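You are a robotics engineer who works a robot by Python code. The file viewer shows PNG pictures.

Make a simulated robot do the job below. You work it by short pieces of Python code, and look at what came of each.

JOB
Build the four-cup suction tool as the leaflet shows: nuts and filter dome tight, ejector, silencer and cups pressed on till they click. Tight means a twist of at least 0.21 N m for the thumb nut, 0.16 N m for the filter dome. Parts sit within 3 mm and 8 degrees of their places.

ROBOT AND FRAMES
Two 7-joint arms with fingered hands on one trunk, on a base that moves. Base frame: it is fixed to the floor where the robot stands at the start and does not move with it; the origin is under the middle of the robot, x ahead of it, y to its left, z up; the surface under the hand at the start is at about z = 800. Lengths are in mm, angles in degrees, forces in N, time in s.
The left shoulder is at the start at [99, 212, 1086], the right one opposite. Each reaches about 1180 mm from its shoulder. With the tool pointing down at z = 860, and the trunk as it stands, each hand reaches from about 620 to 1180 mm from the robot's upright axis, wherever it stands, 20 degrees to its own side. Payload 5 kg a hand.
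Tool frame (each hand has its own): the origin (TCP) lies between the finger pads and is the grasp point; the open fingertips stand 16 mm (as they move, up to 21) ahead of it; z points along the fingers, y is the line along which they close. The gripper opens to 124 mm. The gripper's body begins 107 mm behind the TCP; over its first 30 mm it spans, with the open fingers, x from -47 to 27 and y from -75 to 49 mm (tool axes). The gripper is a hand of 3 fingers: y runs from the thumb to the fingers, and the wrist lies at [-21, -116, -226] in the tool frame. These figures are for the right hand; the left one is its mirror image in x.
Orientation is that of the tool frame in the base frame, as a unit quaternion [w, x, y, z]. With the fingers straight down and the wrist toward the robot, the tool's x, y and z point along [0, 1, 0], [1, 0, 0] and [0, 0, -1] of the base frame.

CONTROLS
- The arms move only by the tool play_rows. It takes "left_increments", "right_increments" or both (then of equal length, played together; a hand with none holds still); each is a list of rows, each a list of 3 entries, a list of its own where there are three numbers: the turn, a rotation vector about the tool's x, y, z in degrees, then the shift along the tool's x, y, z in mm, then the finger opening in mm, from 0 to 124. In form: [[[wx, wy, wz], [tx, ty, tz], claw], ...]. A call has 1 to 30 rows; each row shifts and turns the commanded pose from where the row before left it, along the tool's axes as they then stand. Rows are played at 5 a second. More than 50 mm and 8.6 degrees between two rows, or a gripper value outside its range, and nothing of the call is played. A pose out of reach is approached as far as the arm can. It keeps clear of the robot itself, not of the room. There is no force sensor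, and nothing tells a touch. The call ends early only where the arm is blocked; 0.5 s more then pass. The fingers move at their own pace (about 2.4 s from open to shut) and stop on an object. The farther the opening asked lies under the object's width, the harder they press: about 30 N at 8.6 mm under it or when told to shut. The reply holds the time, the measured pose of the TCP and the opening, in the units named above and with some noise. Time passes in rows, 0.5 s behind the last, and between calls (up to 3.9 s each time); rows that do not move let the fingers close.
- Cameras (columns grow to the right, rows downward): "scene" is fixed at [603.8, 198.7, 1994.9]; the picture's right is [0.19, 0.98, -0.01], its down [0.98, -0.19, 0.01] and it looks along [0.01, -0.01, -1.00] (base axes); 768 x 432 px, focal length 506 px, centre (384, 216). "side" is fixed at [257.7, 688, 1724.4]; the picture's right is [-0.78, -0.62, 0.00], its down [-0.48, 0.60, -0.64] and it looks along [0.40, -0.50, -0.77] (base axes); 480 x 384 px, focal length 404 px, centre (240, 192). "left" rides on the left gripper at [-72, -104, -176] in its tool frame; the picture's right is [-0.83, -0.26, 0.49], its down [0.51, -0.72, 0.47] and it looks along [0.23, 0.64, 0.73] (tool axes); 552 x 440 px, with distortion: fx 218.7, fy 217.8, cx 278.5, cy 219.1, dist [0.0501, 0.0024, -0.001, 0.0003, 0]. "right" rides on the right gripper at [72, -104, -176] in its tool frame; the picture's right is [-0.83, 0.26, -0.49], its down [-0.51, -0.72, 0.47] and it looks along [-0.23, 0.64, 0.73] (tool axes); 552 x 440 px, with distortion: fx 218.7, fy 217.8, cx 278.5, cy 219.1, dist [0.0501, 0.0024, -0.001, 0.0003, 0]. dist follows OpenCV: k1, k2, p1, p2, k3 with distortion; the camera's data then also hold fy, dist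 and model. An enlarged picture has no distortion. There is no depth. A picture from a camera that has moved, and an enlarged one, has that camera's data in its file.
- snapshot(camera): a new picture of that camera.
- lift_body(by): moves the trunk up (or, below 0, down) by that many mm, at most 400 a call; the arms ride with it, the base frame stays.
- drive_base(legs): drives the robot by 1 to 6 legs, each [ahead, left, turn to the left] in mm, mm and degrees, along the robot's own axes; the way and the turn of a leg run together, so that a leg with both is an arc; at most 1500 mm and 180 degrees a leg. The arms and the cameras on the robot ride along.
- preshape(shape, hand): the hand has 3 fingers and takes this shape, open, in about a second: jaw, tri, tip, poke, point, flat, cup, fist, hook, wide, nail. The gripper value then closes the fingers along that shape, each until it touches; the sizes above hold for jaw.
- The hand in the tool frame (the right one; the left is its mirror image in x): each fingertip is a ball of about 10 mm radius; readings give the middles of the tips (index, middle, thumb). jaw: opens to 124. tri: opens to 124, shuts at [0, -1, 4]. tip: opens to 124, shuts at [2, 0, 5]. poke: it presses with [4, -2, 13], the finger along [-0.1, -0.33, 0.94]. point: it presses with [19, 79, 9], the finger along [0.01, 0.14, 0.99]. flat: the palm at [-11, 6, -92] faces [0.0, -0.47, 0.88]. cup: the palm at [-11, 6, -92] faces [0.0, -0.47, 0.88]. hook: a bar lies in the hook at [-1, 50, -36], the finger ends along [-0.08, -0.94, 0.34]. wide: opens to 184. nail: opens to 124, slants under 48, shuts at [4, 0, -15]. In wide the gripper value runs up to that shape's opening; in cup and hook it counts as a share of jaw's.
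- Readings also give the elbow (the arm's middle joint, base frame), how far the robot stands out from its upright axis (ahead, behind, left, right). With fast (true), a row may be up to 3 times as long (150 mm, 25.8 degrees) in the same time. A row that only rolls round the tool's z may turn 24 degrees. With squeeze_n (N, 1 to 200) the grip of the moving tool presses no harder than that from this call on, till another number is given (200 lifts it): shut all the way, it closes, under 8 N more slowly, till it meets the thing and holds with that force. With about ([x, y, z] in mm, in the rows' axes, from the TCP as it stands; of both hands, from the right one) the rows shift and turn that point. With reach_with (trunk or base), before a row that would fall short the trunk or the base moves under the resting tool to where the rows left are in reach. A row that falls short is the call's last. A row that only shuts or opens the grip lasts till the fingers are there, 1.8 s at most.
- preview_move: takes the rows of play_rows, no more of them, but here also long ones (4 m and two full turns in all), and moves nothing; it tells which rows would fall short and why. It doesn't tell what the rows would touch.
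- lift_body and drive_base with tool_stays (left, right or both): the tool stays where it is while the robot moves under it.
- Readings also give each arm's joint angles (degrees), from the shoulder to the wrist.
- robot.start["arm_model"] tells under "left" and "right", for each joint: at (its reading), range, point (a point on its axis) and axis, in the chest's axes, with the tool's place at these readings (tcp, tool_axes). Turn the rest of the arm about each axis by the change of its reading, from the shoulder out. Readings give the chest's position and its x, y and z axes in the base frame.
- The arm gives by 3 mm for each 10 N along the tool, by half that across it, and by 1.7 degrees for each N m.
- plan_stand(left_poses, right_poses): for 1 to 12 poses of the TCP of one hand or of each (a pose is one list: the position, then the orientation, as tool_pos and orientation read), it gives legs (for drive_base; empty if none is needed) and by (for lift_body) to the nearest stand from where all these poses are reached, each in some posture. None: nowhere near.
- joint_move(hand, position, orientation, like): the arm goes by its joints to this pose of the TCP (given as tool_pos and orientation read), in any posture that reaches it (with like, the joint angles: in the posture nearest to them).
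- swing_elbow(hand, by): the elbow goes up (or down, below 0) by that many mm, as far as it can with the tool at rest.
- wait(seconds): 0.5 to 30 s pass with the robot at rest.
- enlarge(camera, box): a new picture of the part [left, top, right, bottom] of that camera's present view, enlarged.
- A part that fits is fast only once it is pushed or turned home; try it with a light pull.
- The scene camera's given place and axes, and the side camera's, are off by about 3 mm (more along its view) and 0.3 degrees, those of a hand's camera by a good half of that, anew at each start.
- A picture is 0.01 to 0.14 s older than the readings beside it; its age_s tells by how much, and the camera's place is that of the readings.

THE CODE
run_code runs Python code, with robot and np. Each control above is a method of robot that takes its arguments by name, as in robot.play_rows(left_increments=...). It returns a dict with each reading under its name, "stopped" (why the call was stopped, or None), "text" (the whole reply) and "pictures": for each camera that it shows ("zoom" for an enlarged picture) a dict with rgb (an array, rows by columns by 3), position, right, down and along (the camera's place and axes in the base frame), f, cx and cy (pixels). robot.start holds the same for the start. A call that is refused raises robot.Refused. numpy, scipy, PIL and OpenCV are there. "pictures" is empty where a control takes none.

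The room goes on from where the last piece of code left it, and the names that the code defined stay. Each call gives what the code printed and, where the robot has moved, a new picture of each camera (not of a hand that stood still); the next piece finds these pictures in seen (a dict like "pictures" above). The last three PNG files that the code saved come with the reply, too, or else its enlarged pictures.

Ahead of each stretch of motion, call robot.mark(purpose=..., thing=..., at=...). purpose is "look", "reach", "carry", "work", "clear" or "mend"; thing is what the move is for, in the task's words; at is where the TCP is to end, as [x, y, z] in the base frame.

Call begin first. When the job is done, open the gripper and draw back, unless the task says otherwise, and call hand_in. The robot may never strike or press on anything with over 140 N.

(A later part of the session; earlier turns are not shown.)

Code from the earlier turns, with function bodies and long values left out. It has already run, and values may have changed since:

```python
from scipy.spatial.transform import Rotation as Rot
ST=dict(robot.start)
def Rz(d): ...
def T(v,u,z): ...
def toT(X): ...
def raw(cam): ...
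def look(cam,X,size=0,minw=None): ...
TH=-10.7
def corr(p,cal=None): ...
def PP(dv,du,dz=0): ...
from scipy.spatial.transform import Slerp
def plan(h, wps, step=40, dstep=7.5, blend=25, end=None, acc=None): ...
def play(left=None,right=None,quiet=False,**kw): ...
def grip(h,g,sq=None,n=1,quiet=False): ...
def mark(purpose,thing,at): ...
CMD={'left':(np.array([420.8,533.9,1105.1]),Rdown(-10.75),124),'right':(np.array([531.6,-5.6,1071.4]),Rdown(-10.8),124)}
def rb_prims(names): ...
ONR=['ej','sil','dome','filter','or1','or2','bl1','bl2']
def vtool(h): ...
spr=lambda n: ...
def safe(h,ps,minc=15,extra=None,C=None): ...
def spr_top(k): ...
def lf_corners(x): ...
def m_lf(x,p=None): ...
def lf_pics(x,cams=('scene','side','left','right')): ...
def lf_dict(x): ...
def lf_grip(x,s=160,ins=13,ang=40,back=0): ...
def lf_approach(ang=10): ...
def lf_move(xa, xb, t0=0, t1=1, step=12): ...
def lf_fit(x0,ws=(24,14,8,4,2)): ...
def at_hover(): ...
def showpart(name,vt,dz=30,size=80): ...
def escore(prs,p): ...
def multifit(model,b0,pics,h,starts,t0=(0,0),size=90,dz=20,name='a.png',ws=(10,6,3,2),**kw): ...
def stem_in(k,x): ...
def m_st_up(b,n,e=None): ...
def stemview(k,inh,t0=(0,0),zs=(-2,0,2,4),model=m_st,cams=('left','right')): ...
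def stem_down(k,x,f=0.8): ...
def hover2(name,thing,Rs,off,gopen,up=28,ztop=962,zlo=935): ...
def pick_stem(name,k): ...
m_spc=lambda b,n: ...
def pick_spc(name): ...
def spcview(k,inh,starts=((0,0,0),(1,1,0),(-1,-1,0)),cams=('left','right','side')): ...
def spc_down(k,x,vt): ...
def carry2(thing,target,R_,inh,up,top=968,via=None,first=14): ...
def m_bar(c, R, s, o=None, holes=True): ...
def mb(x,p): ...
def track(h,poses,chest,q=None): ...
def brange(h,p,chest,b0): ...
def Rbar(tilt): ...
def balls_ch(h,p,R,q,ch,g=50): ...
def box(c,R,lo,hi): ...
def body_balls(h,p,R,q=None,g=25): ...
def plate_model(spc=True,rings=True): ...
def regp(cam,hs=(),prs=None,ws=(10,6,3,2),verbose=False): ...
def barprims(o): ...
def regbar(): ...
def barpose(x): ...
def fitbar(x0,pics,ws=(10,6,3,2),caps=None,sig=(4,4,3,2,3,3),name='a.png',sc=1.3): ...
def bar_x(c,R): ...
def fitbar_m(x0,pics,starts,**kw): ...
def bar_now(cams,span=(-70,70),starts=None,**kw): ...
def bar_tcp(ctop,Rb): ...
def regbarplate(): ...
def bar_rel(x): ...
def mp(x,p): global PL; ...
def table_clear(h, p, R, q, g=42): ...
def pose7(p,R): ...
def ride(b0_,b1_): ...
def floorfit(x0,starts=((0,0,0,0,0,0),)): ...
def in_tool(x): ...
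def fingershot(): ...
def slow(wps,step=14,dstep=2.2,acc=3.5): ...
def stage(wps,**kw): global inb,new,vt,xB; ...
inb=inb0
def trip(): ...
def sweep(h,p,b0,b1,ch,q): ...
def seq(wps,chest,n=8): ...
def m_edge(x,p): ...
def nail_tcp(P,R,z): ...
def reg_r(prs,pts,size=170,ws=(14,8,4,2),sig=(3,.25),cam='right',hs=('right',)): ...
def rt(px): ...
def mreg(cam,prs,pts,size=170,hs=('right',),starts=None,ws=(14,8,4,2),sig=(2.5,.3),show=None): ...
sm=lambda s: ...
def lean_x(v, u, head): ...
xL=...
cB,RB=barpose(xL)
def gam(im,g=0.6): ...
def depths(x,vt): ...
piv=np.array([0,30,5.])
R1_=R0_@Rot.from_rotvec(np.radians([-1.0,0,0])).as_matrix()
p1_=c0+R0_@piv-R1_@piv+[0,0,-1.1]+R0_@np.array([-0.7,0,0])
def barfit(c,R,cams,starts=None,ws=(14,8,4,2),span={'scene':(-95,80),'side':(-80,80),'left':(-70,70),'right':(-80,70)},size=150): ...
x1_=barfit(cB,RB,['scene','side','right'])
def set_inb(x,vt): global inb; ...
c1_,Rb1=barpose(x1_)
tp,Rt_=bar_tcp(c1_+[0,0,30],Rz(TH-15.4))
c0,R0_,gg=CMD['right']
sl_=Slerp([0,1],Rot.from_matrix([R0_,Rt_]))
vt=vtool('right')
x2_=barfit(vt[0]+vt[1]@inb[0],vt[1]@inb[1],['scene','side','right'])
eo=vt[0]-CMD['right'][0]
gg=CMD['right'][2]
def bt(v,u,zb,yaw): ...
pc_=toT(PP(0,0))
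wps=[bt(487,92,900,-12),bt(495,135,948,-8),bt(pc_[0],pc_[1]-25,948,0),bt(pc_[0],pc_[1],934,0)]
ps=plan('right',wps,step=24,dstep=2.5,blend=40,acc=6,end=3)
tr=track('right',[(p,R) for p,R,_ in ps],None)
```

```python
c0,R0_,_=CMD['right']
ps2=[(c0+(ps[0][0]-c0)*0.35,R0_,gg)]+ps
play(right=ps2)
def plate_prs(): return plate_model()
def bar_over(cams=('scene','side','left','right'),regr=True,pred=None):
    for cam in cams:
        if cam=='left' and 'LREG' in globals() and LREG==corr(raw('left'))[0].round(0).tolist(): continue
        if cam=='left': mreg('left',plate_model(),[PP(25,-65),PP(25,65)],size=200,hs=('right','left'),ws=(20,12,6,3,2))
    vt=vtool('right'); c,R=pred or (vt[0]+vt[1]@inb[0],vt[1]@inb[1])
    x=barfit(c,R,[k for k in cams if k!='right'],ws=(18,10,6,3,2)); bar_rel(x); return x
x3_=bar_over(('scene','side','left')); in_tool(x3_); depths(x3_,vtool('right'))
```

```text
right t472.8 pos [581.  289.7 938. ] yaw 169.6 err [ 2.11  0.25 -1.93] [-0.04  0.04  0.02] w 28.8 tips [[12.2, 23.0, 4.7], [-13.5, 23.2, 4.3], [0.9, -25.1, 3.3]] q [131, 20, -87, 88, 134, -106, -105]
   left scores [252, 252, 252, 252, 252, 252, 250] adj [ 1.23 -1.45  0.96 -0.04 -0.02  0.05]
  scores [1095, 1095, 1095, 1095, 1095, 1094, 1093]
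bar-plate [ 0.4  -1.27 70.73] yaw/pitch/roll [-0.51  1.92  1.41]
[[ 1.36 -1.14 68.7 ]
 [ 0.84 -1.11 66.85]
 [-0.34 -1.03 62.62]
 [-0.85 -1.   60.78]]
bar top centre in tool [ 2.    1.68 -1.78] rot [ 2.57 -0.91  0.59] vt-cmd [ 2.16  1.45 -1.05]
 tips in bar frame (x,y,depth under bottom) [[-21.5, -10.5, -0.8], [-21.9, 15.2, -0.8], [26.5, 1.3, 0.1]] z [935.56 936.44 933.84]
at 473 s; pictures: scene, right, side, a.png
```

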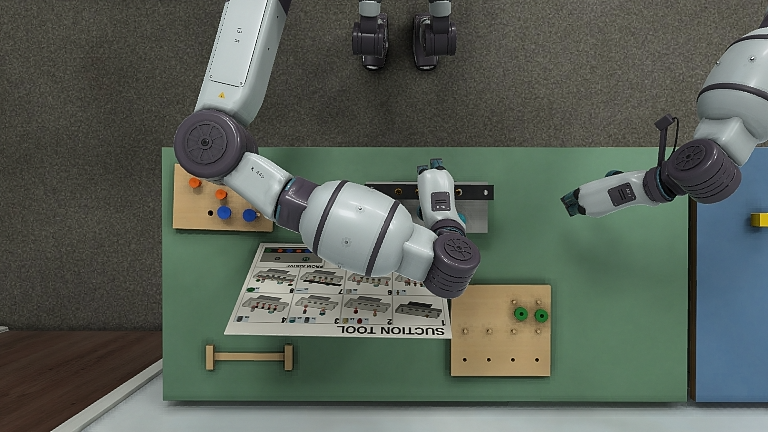

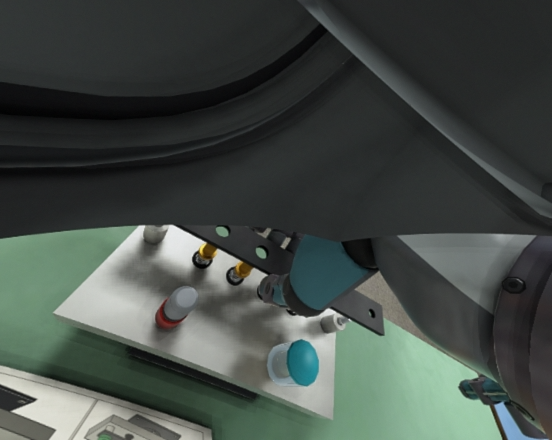

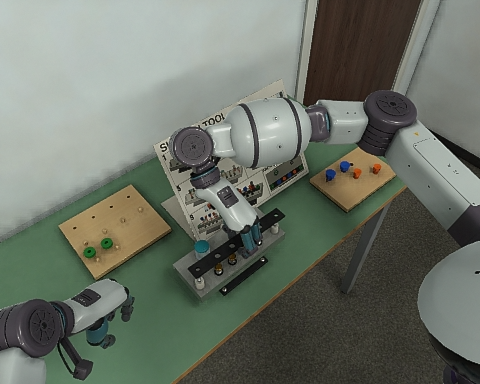

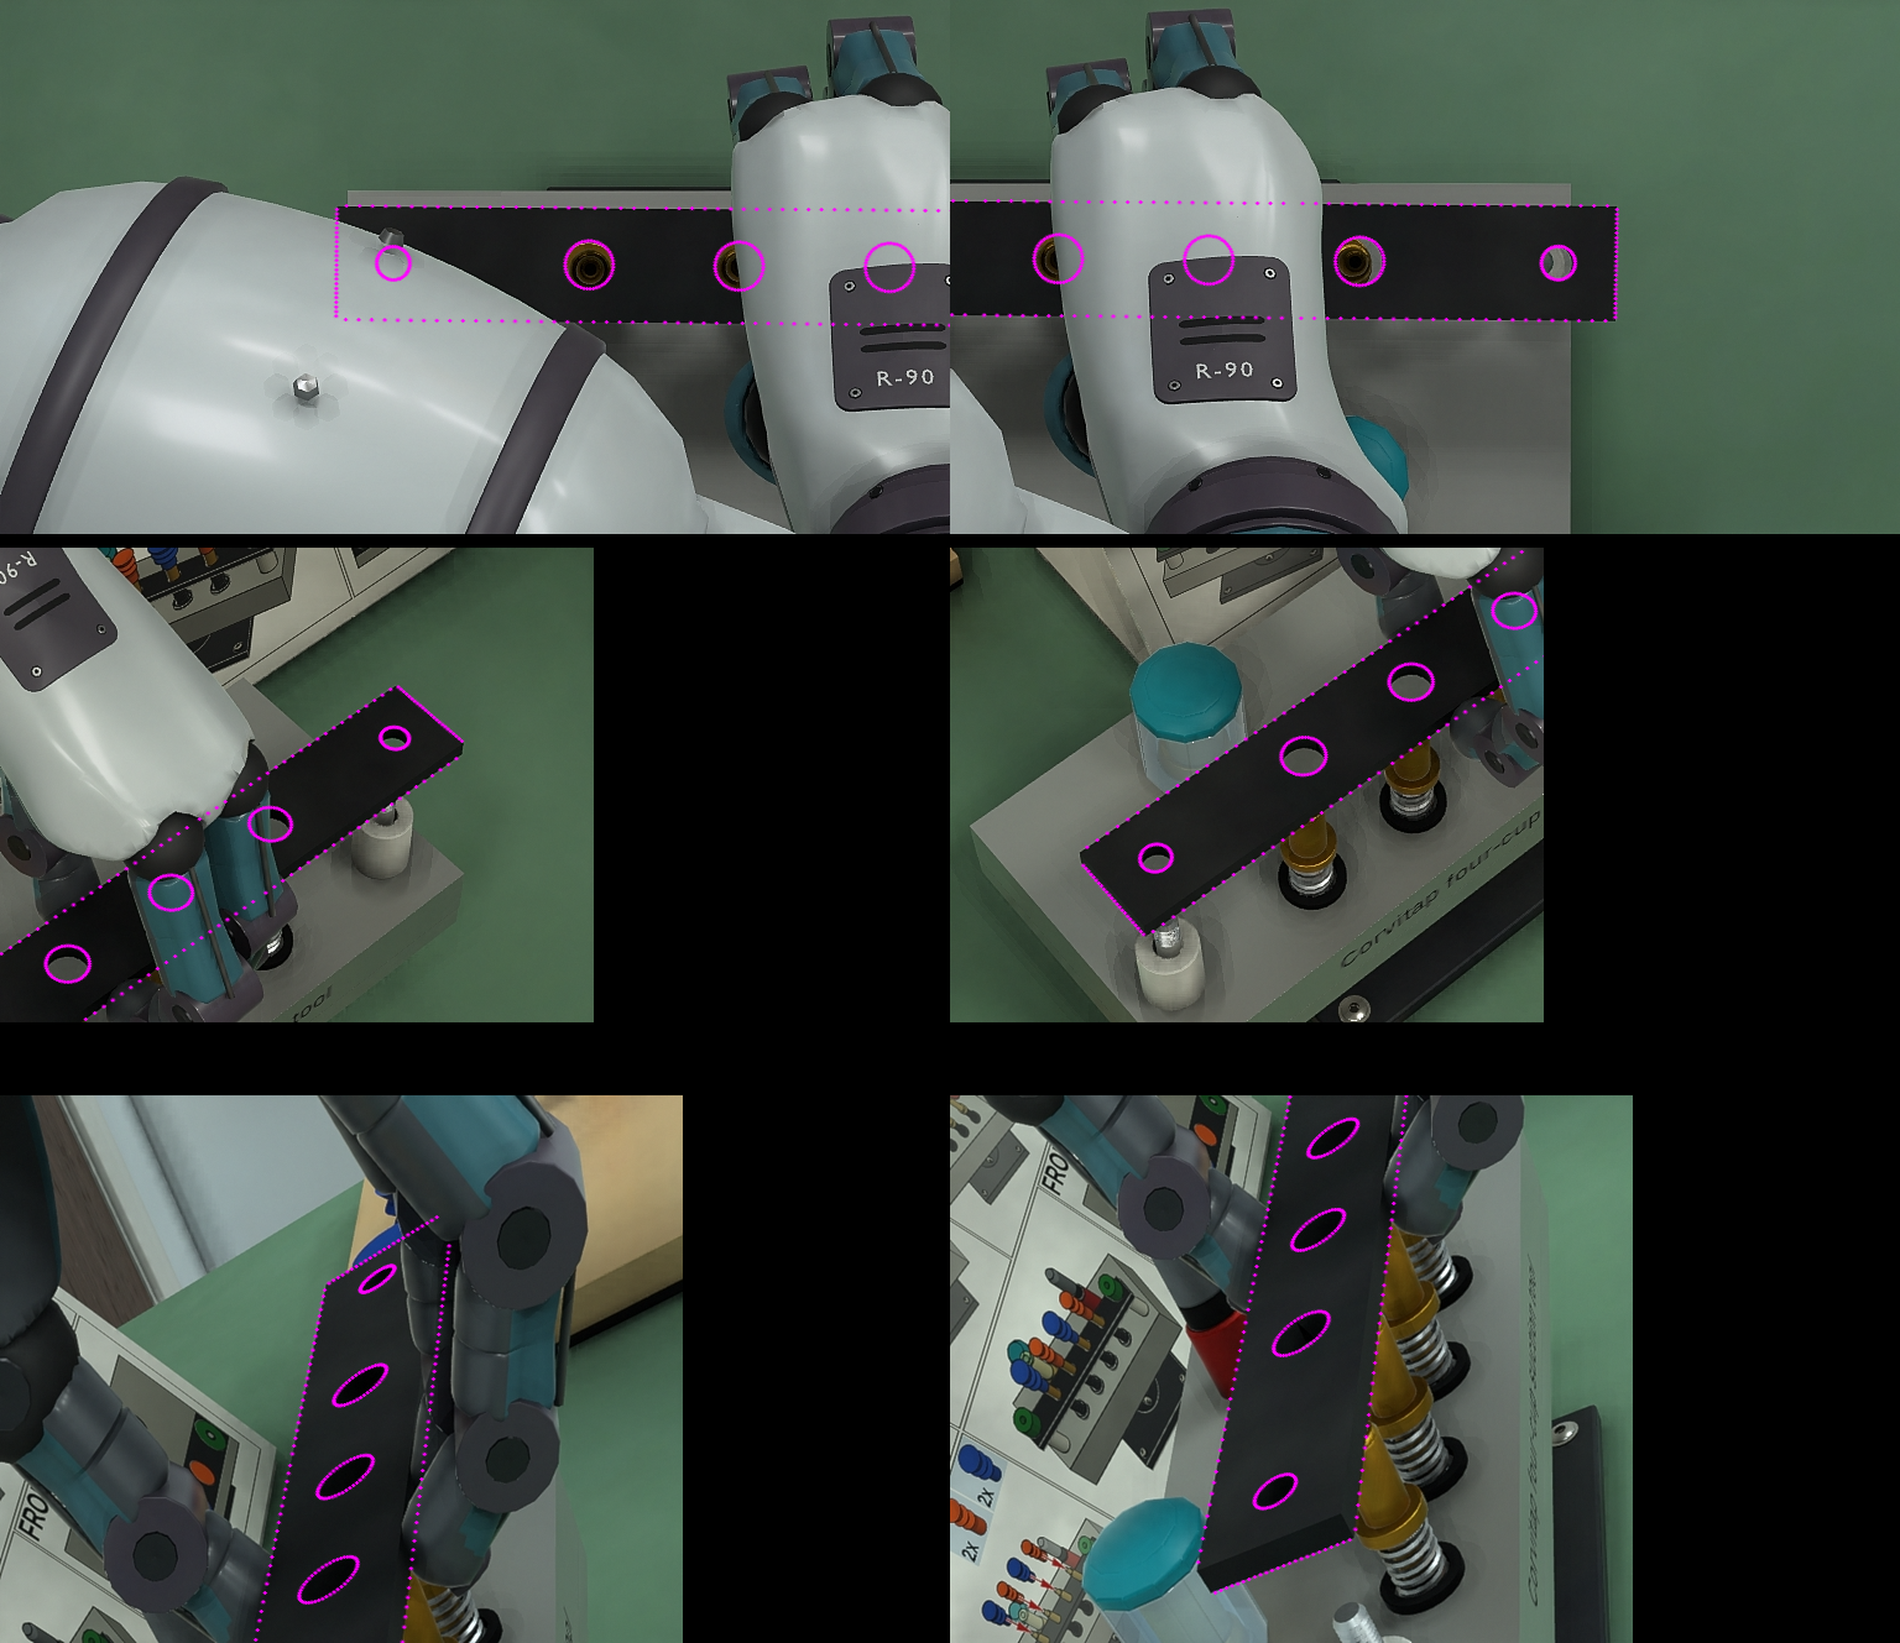

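```python
def bar_to(x,ztop,dv=0.2,du=-0.1,yaw=0,pitch=0,roll=0):
    c,R=barpose(x); cT,RT=barpose(np.r_[PP(dv,du,ztop),yaw,pitch,roll]); Q=RT@R.T; p,Rc,g_=CMD['right']
    return cT+Q@(p-c),Q@Rc
p1_,R1_=bar_to(x3_,6.15+57.5,pitch=-0.4); p2_,_=bar_to(x3_,6.15+47.5,pitch=-0.4); c0,R0_,gg=CMD['right']
sl_=Slerp([0,1],Rot.from_matrix([R0_,R1_]))
ps=[(c0+(p1_-c0)*s,sl_(a).as_matrix(),gg) for s,a in ((.3,.45),(.65,.85),(1,1))]+[(p1_+(p2_-p1_)*s,R1_,gg) for s in (.3,.6,.85,1)]
play(right=ps)
x4_=bar_over(('scene','side','left'),pred=barpose(np.r_[PP(.2,-.1,53.6),0,0,0])); in_tool(x4_)
```

```text
right t474.5 pos [580.  293.5 919.9] yaw 169.8 err [ 1.08  2.9  -2.93] [ 0.17  0.21 -0.11] w 28.8 tips [[12.2, 23.0, 4.7], [-13.5, 23.2, 4.3], [0.9, -25.1, 3.3]] q [130, 19, -88, 88, 132, -106, -104]
   left scores [206, 206, 206, 206, 206, 206, 206] adj [ 1.1  -1.57  0.51 -0.07 -0.    0.05]
  scores [1089, 1089, 1089, 1088, 1086, 1086, 1084]
bar-plate [ 0.03  0.7  52.42] yaw/pitch/roll [ 0.03 -0.06  0.29]
[[-0.06  0.7  46.29]
 [-0.04  0.7  46.35]
 [ 0.03  0.7  46.49]
 [ 0.06  0.7  46.55]]
bar top centre in tool [ 2.18  1.46 -2.19] rot [ 2.41 -0.97  0.51] vt-cmd [ 1.94  2.46 -2.7 ]
at 474 s; pictures: scene, right, side, a.png
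```

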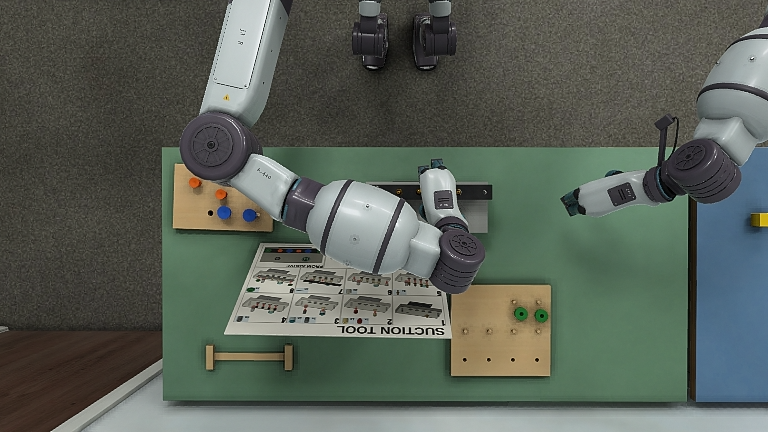

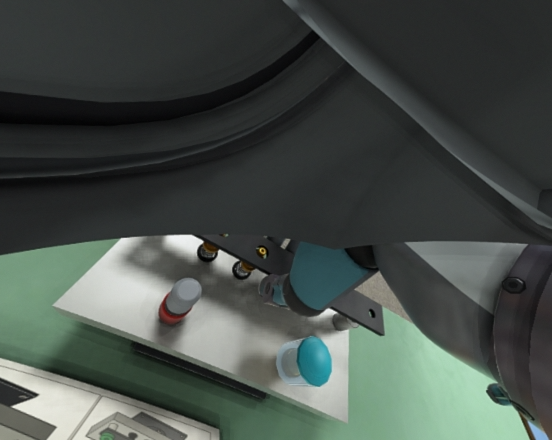

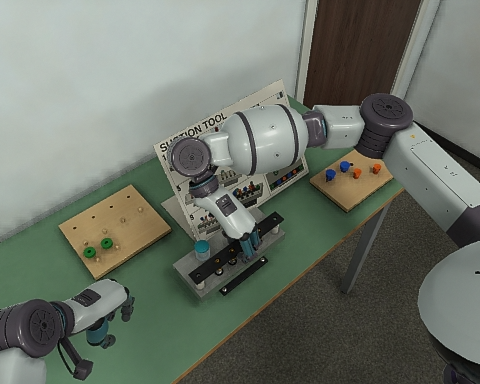

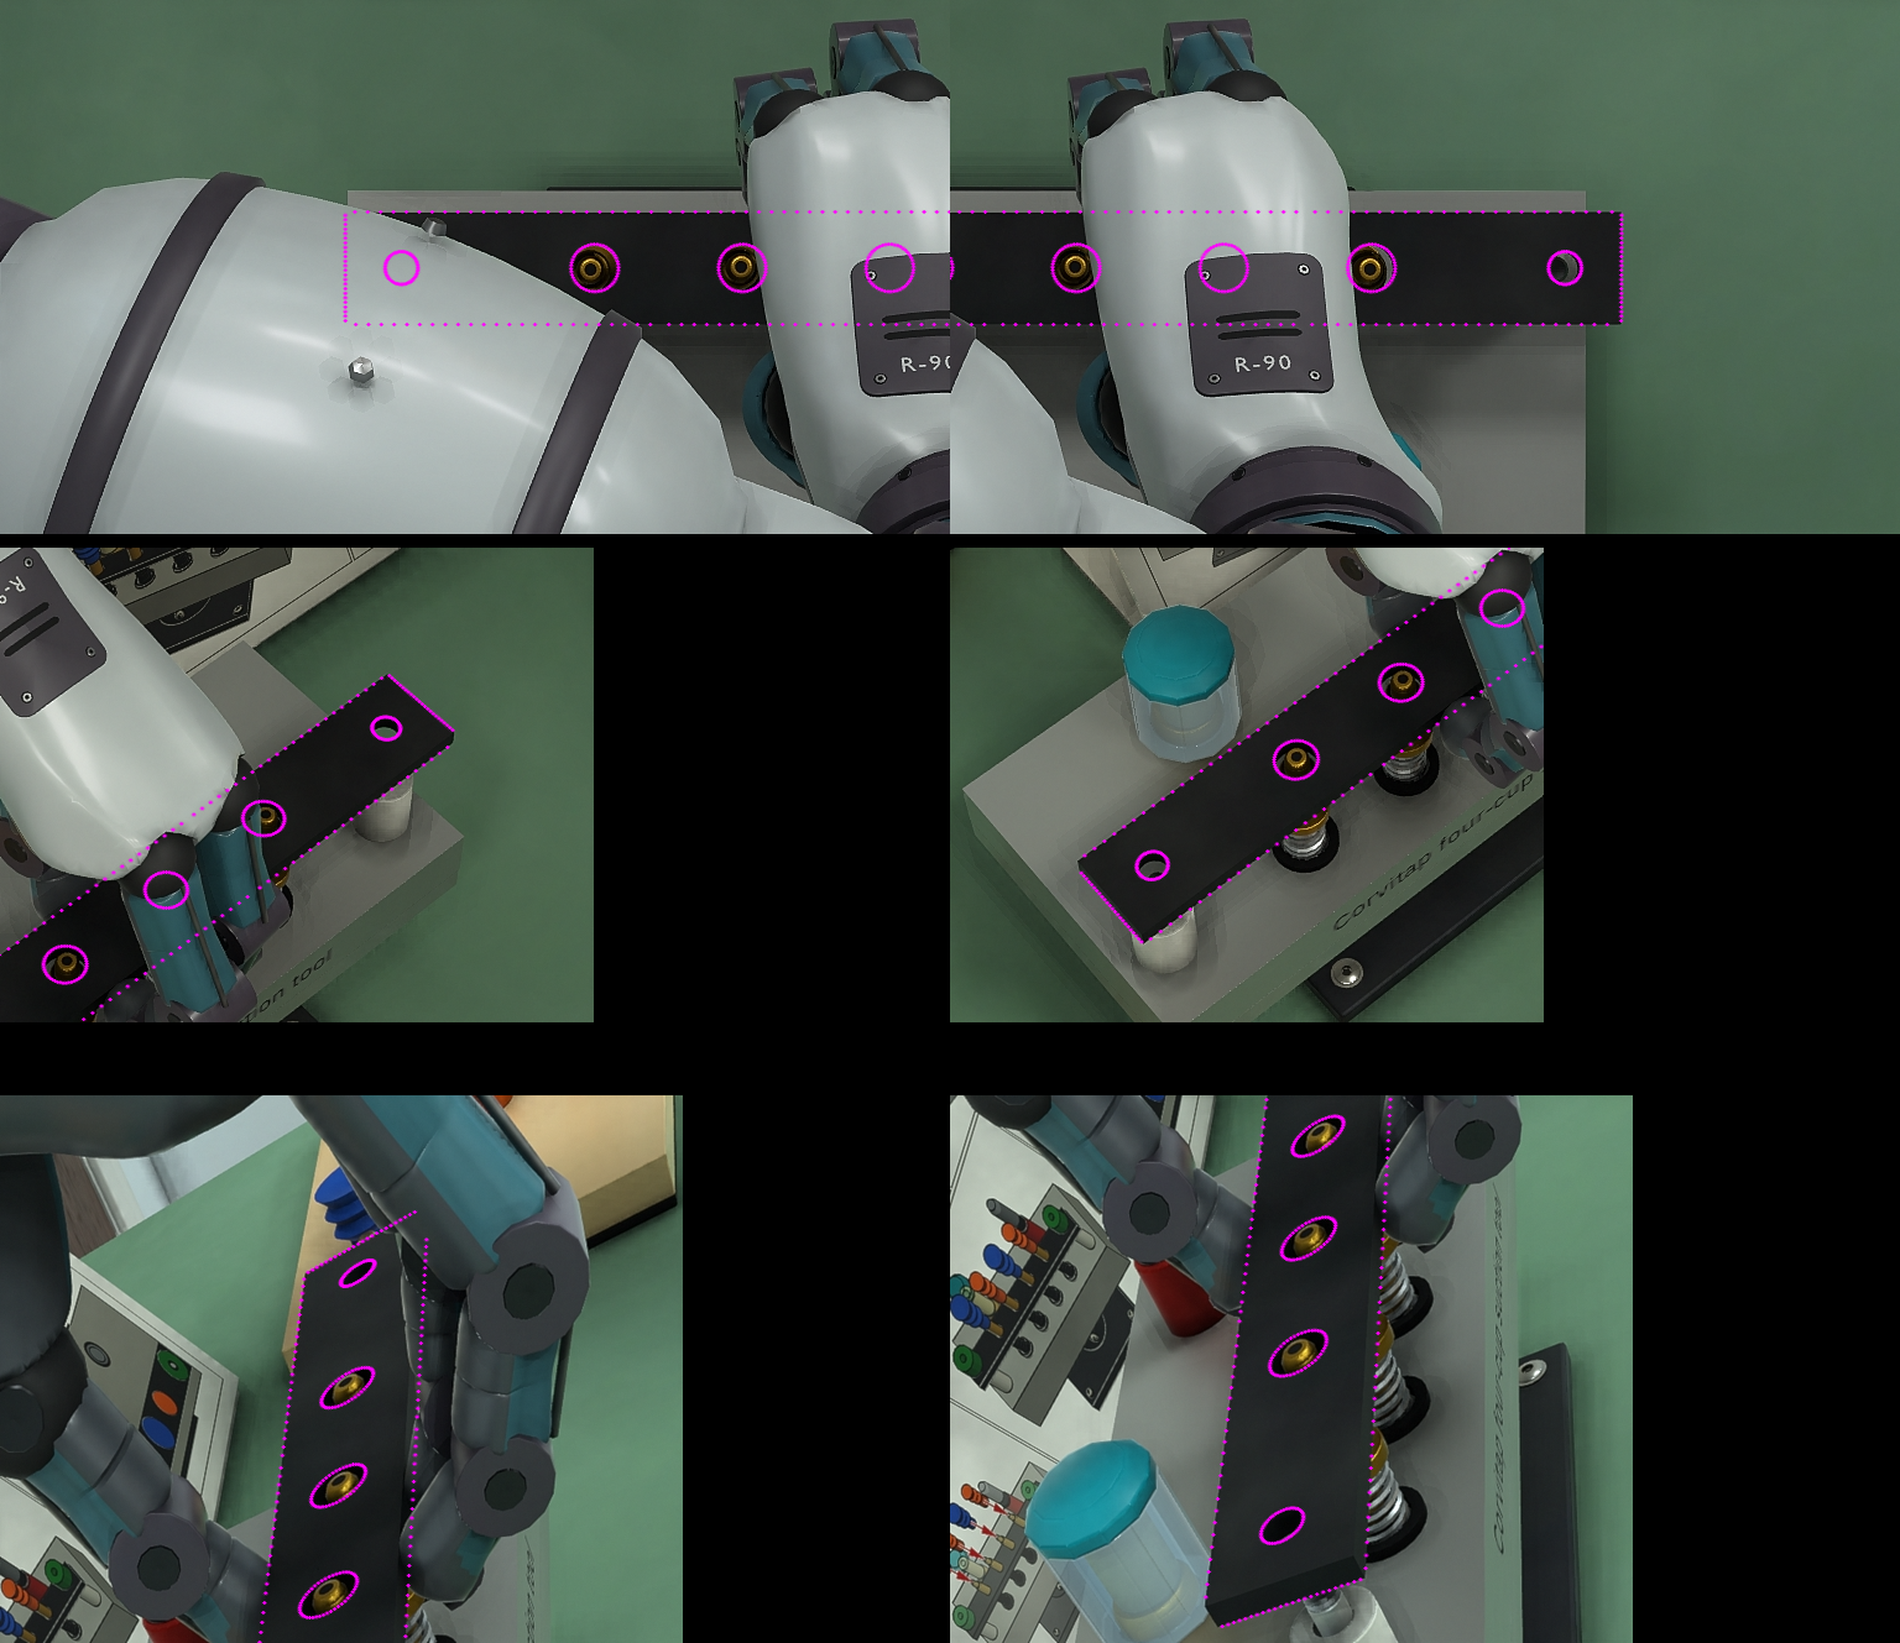

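```python
p1_,R1_=bar_to(x4_,6.15+45.6,dv=0.15,du=-0.15,pitch=-0.1); p2_,_=bar_to(x4_,6.15+39,dv=0.15,du=-0.15,pitch=-0.1); gg=CMD['right'][2]
ps=[(p1_,R1_,gg)]+[(p1_+(p2_-p1_)*s,R1_,gg) for s in np.arange(1,7)/6]
play(right=ps)
x5_=bar_over(('scene','side','left'),pred=barpose(np.r_[PP(.2,-.1,45.6),0,0,0])); in_tool(x5_)
```

```text
right t476.3 pos [579.3 291.7 912.5] yaw 169.9 err [ 0.42  1.96 -3.06] [0.06 0.02 0.  ] w 28.6 tips [[12.2, 23.0, 4.7], [-13.5, 23.2, 4.3], [0.9, -25.1, 3.3]] q [130, 19, -88, 89, 131, -106, -104]
   left scores [200, 200, 200, 200, 200, 200, 200] adj [ 1.17 -1.24  0.9  -0.02 -0.    0.04]
  scores [918, 918, 918, 917, 917, 917, 917]
bar-plate [-1.04  0.26 45.96] yaw/pitch/roll [-0.01 -0.09 -0.25]
[[-1.    0.25 39.77]
 [-1.    0.25 39.86]
 [-1.02  0.25 40.06]
 [-1.03  0.25 40.15]]
bar top centre in tool [ 1.66  0.44 -2.1 ] rot [ 2.53 -0.95  0.61] vt-cmd [-0.22  2.75 -1.75]
at 476 s; pictures: scene, right, side, a.png
```

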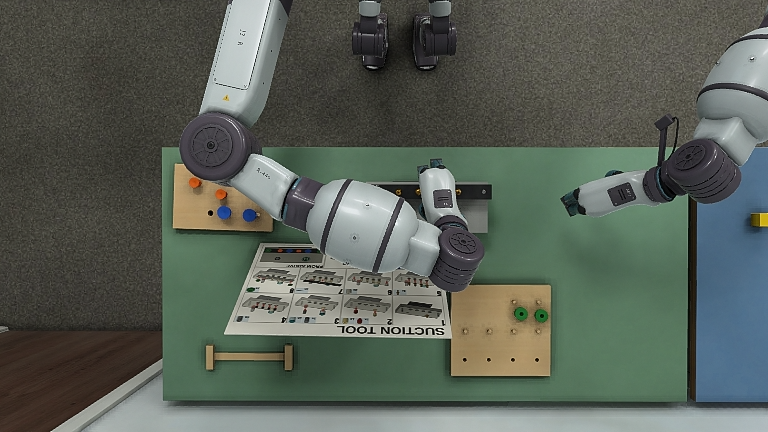

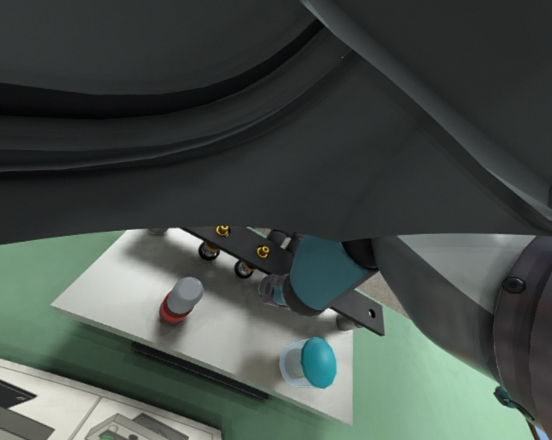

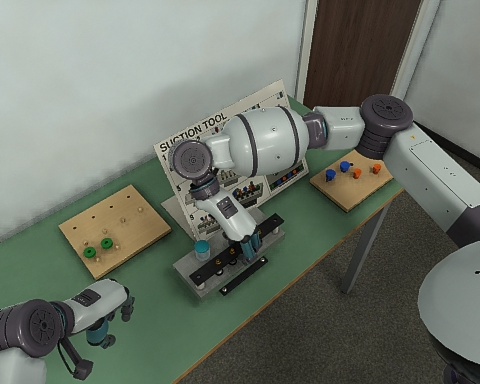

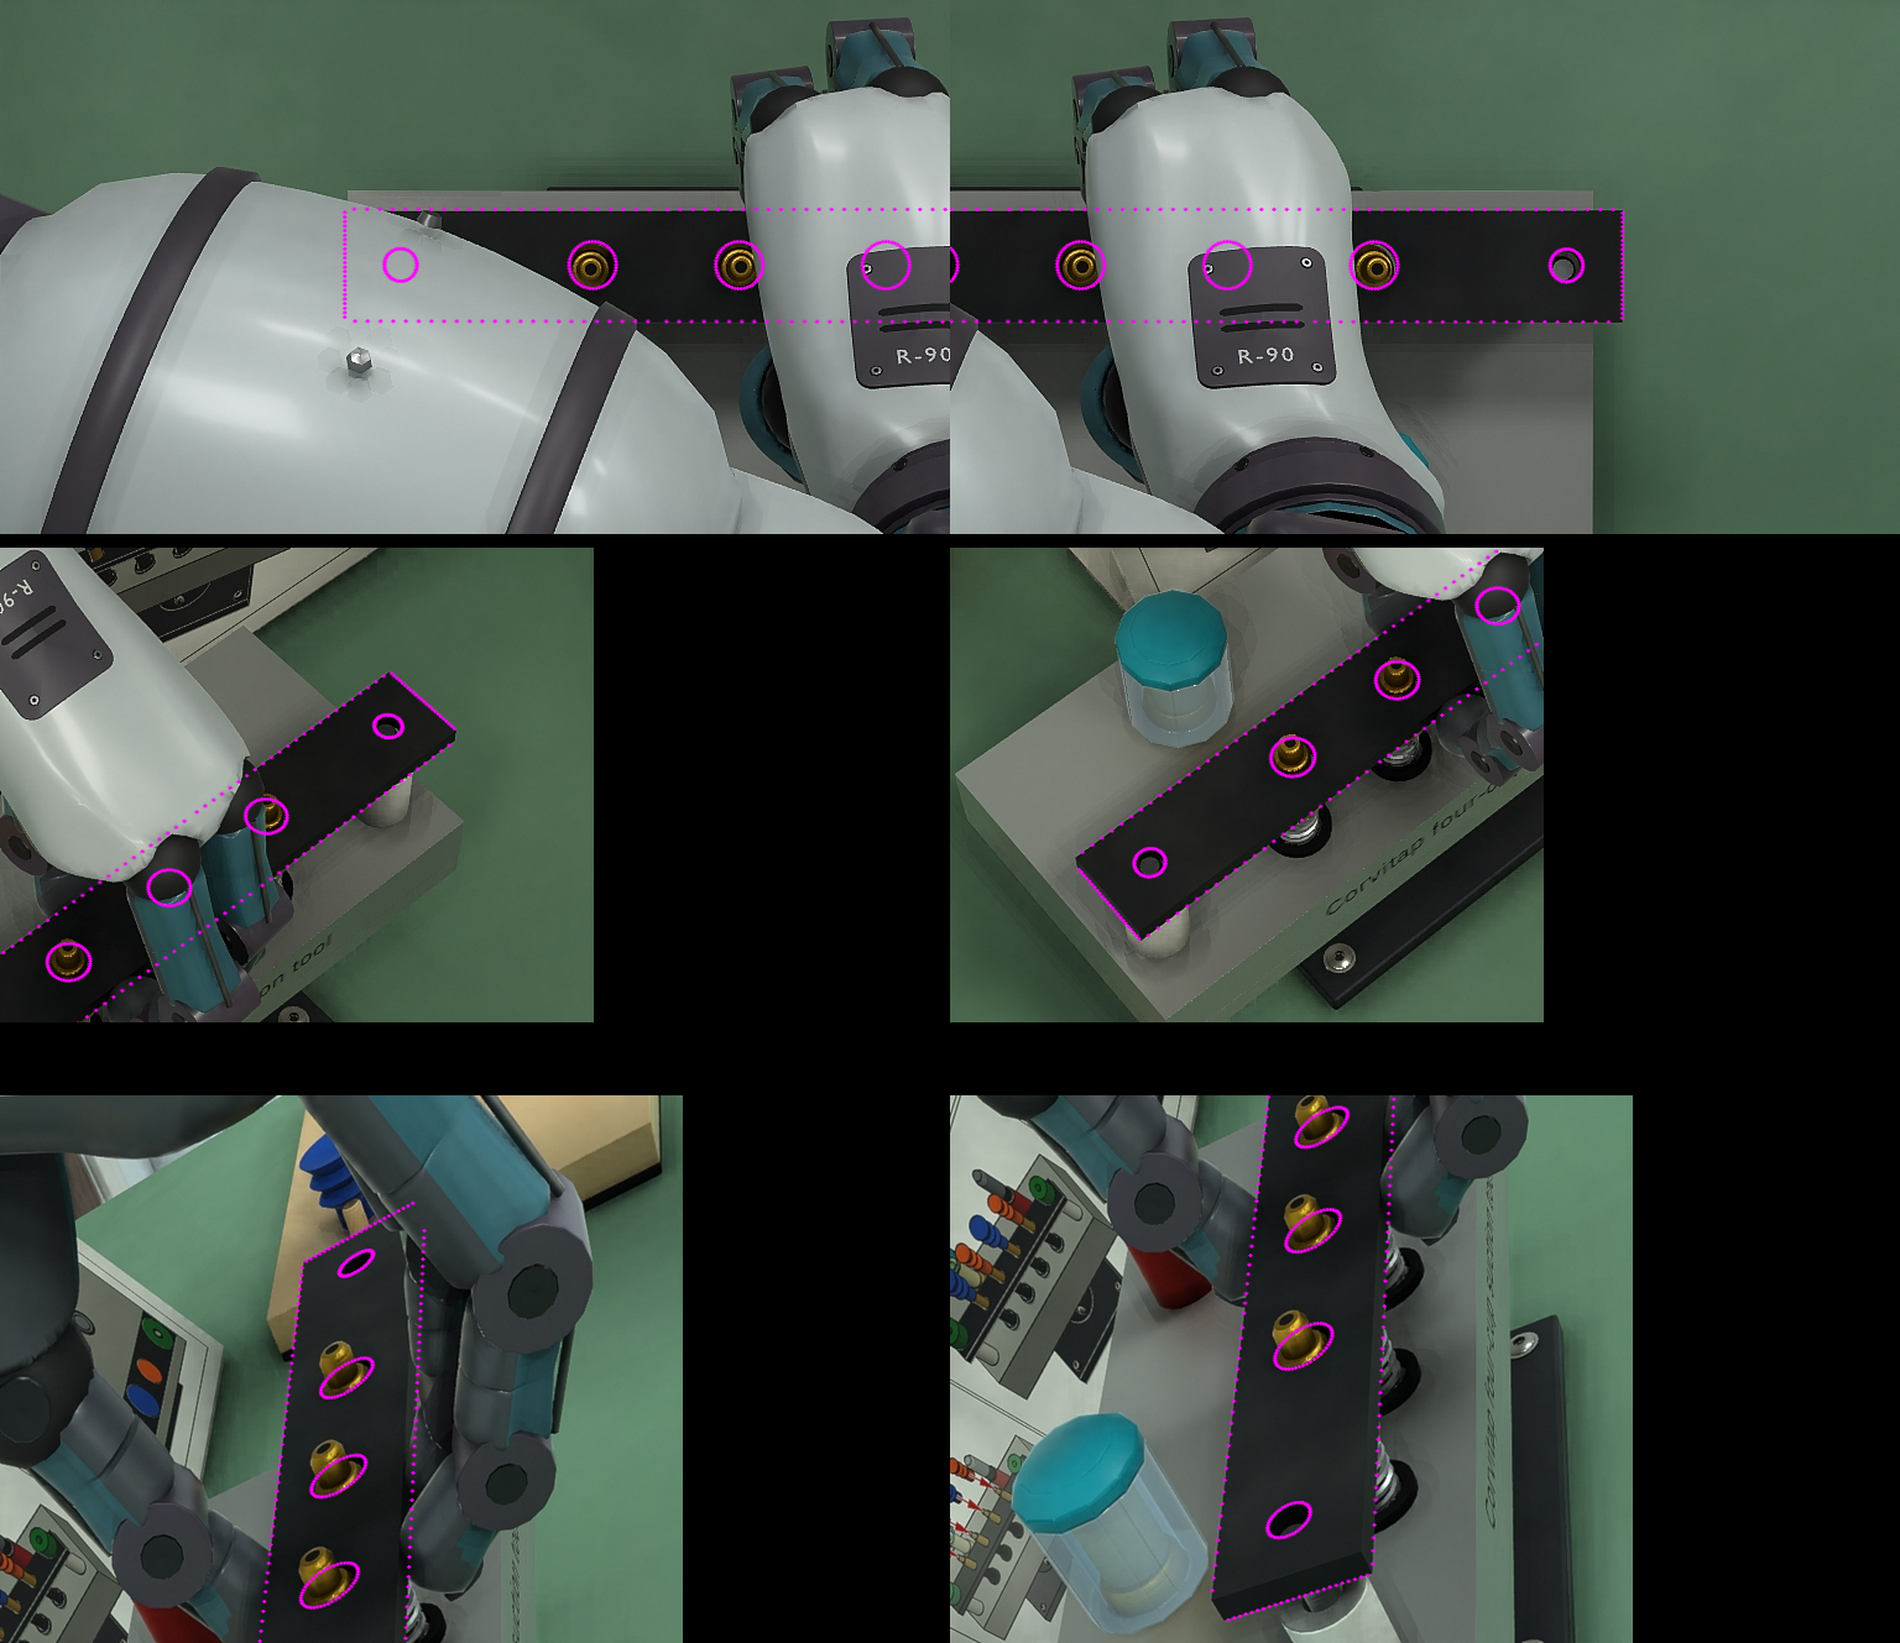

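```python
p1_,R1_=bar_to(x5_,6.15+38.8,dv=-0.1,du=0.0); p2_,_=bar_to(x5_,6.15+24.9,dv=0,du=0); gg=CMD['right'][2]
ps=[(p1_,R1_,gg)]+[(p1_+(p2_-p1_)*s,R1_,gg) for s in (.1,.23,.37,.51,.65,.77,.87,.94,1)]
play(right=ps)
x6_=bar_over(('scene','side','left'),pred=barpose(np.r_[PP(0,0,31.5),0,0,0])); in_tool(x6_)
```

```text
right t478.8 pos [582.3 290.6 897.7] yaw 169.9 err [ 2.45  1.31 -2.95] [ 0.03  0.03 -0.01] w 28.4 tips [[12.5, 21.6, 5.6], [-11.8, 22.2, 3.2], [0.0, -20.6, 2.3]] q [128, 19, -89, 89, 130, -105, -105]
   left scores [152, 152, 152, 152, 152, 152, 152] adj [ 1.24 -1.33  1.11 -0.01 -0.02  0.05]
  scores [863, 862, 862, 862, 860, 383, 383]
bar-plate [-0.81 -0.04 35.94] yaw/pitch/roll [  0.22  -1.3  -15.27]
[[ 0.68 -0.2  27.51]
 [ 0.72 -0.19 28.75]
 [ 0.82 -0.15 31.57]
 [ 0.86 -0.14 32.8 ]]
bar top centre in tool [ 0.74  3.35 -6.14] rot [17.51  0.34  0.61] vt-cmd [ 1.51  1.41 -0.98]
at 479 s; pictures: scene, right, side, a.png
```

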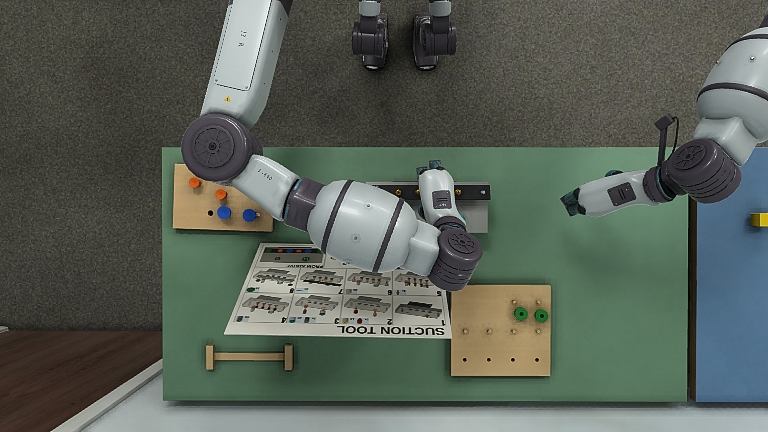

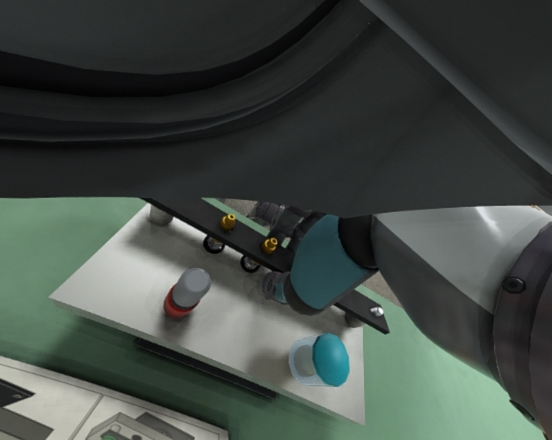

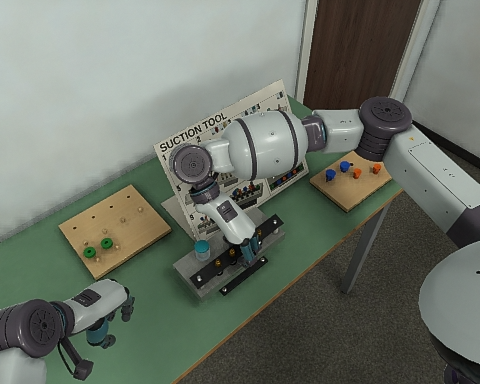

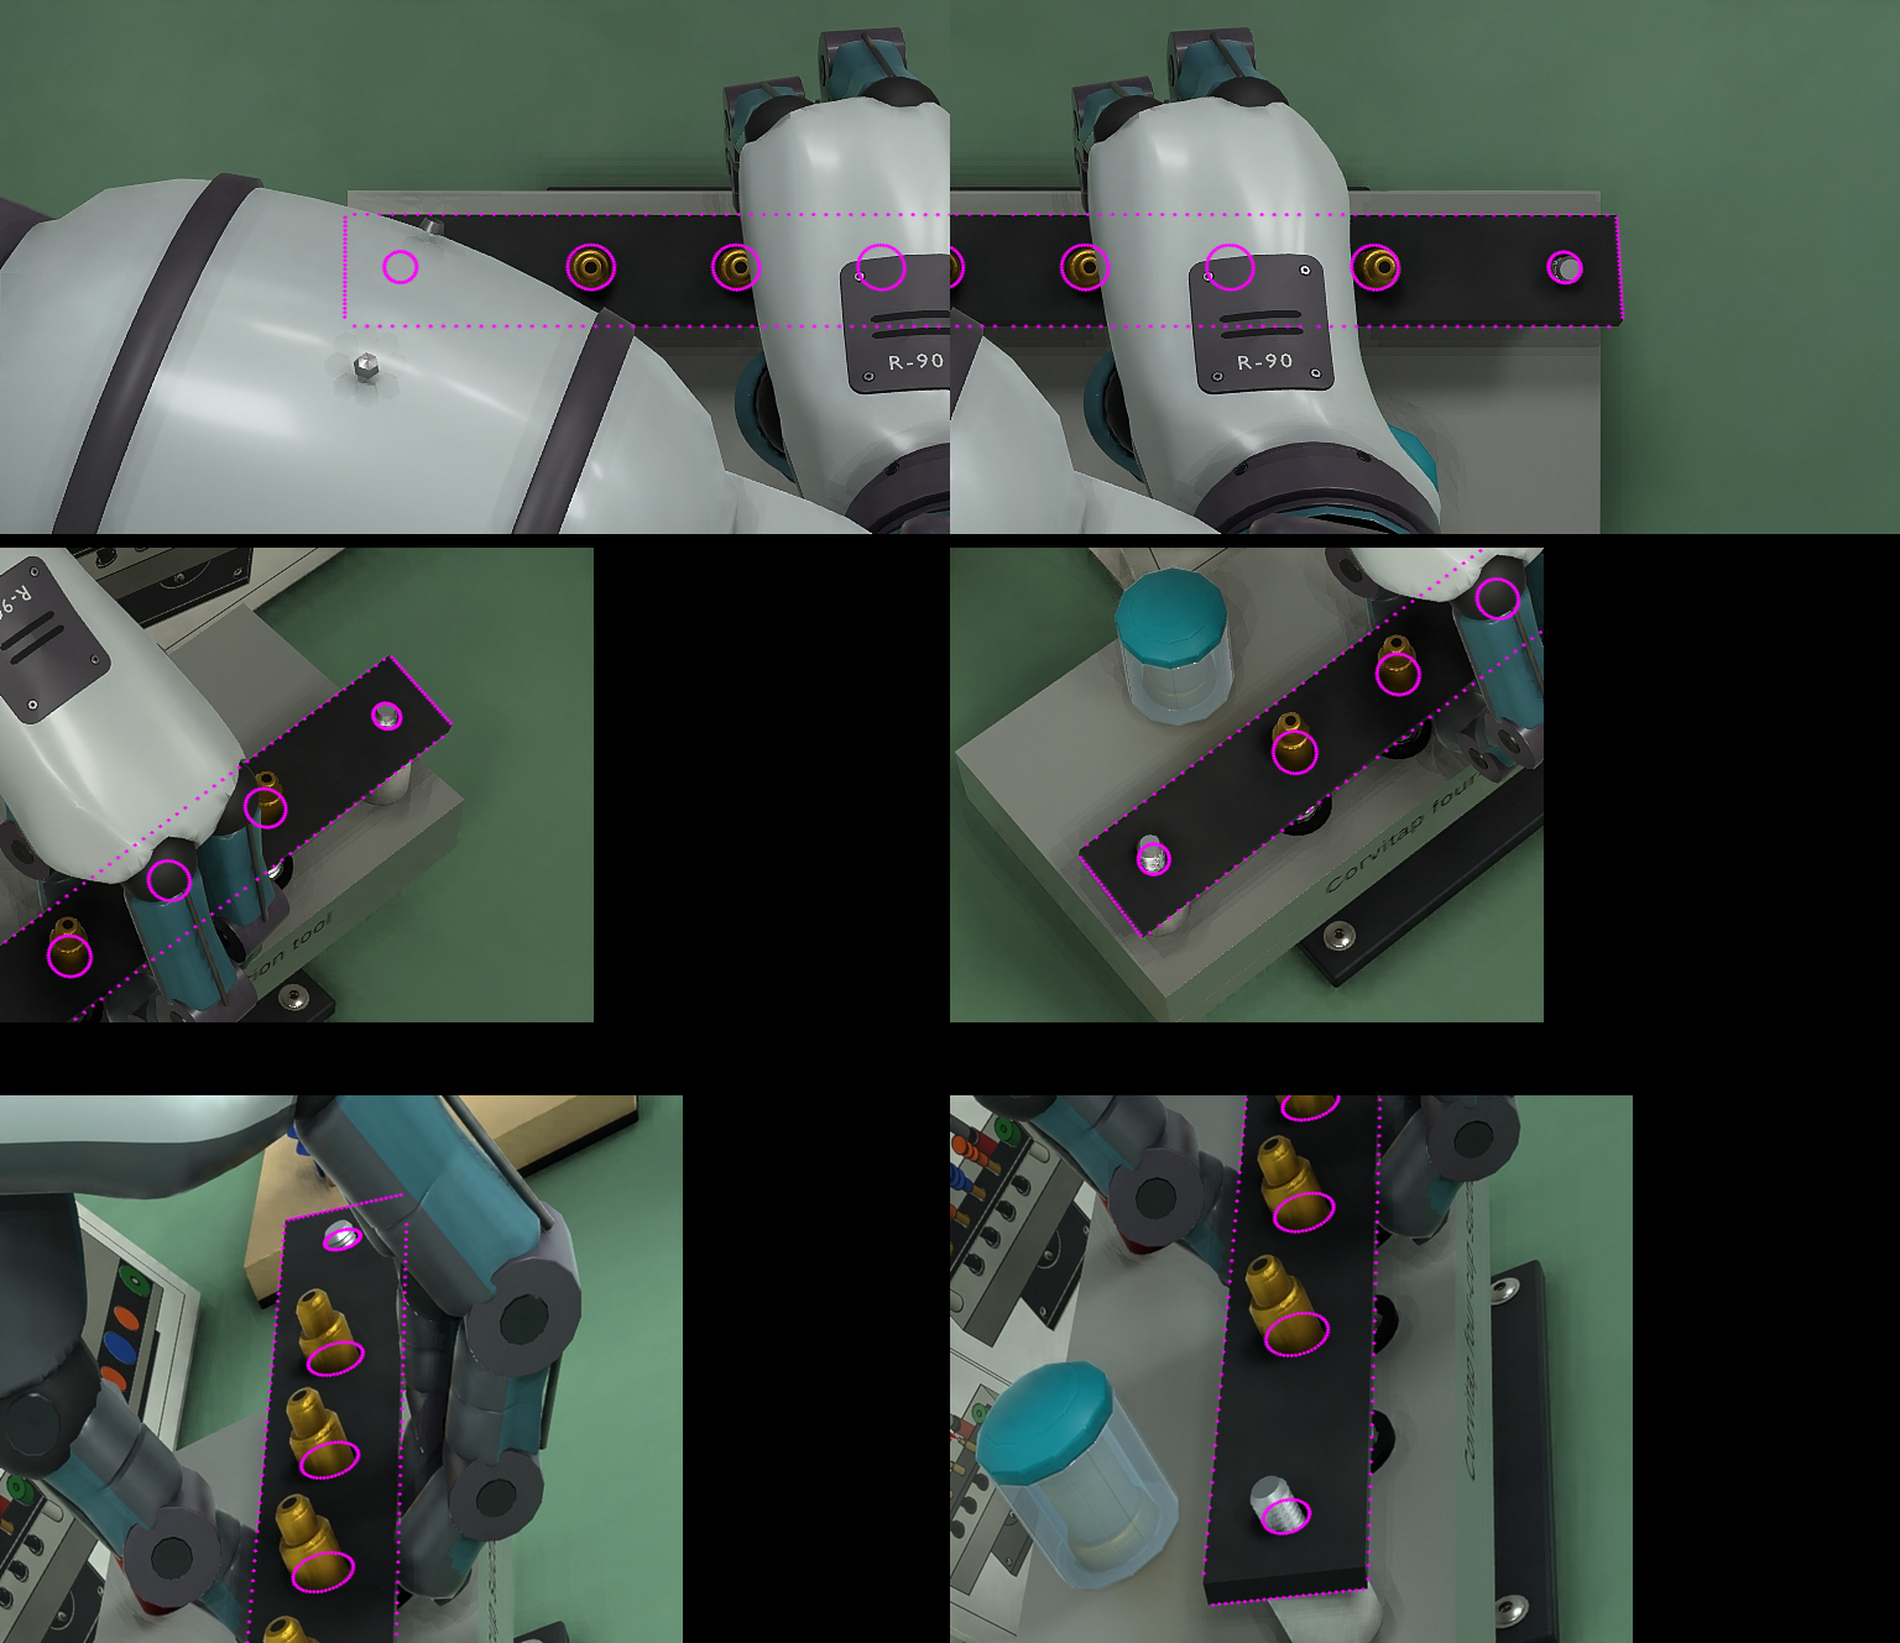

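```python
mark('clear','black bar',CMD['right'][0]+[0,0,50])
grip('right',46,n=1)
x7_=bar_over(('scene','side','left'),pred=barpose(np.r_[PP(0,0,32.5),0,0,-2]))
```

```text
right t480.3 pos [582.5 290.5 897.9] yaw 170.0 err [ 2.65  1.21 -2.75] [-0.07 -0.21  0.08] w 44.6 tips [[13.6, 31.6, 5.0], [-12.4, 33.5, 4.8], [-0.3, -35.4, 4.1]] q [128, 19, -89, 89, 130, -105, -105]
   left scores [177, 177, 177, 177, 177, 177, 177] adj [ 1.37 -1.52  0.93 -0.05 -0.03  0.02]
  scores [919, 919, 919, 919, 918, 917, 840]
bar-plate [-0.34 -0.18 30.66] yaw/pitch/roll [0.02 0.03 0.12]
[[-0.39 -0.17 24.72]
 [-0.37 -0.17 24.69]
 [-0.33 -0.17 24.62]
 [-0.31 -0.17 24.59]]
at 480 s; pictures: scene, right, side, a.png
```

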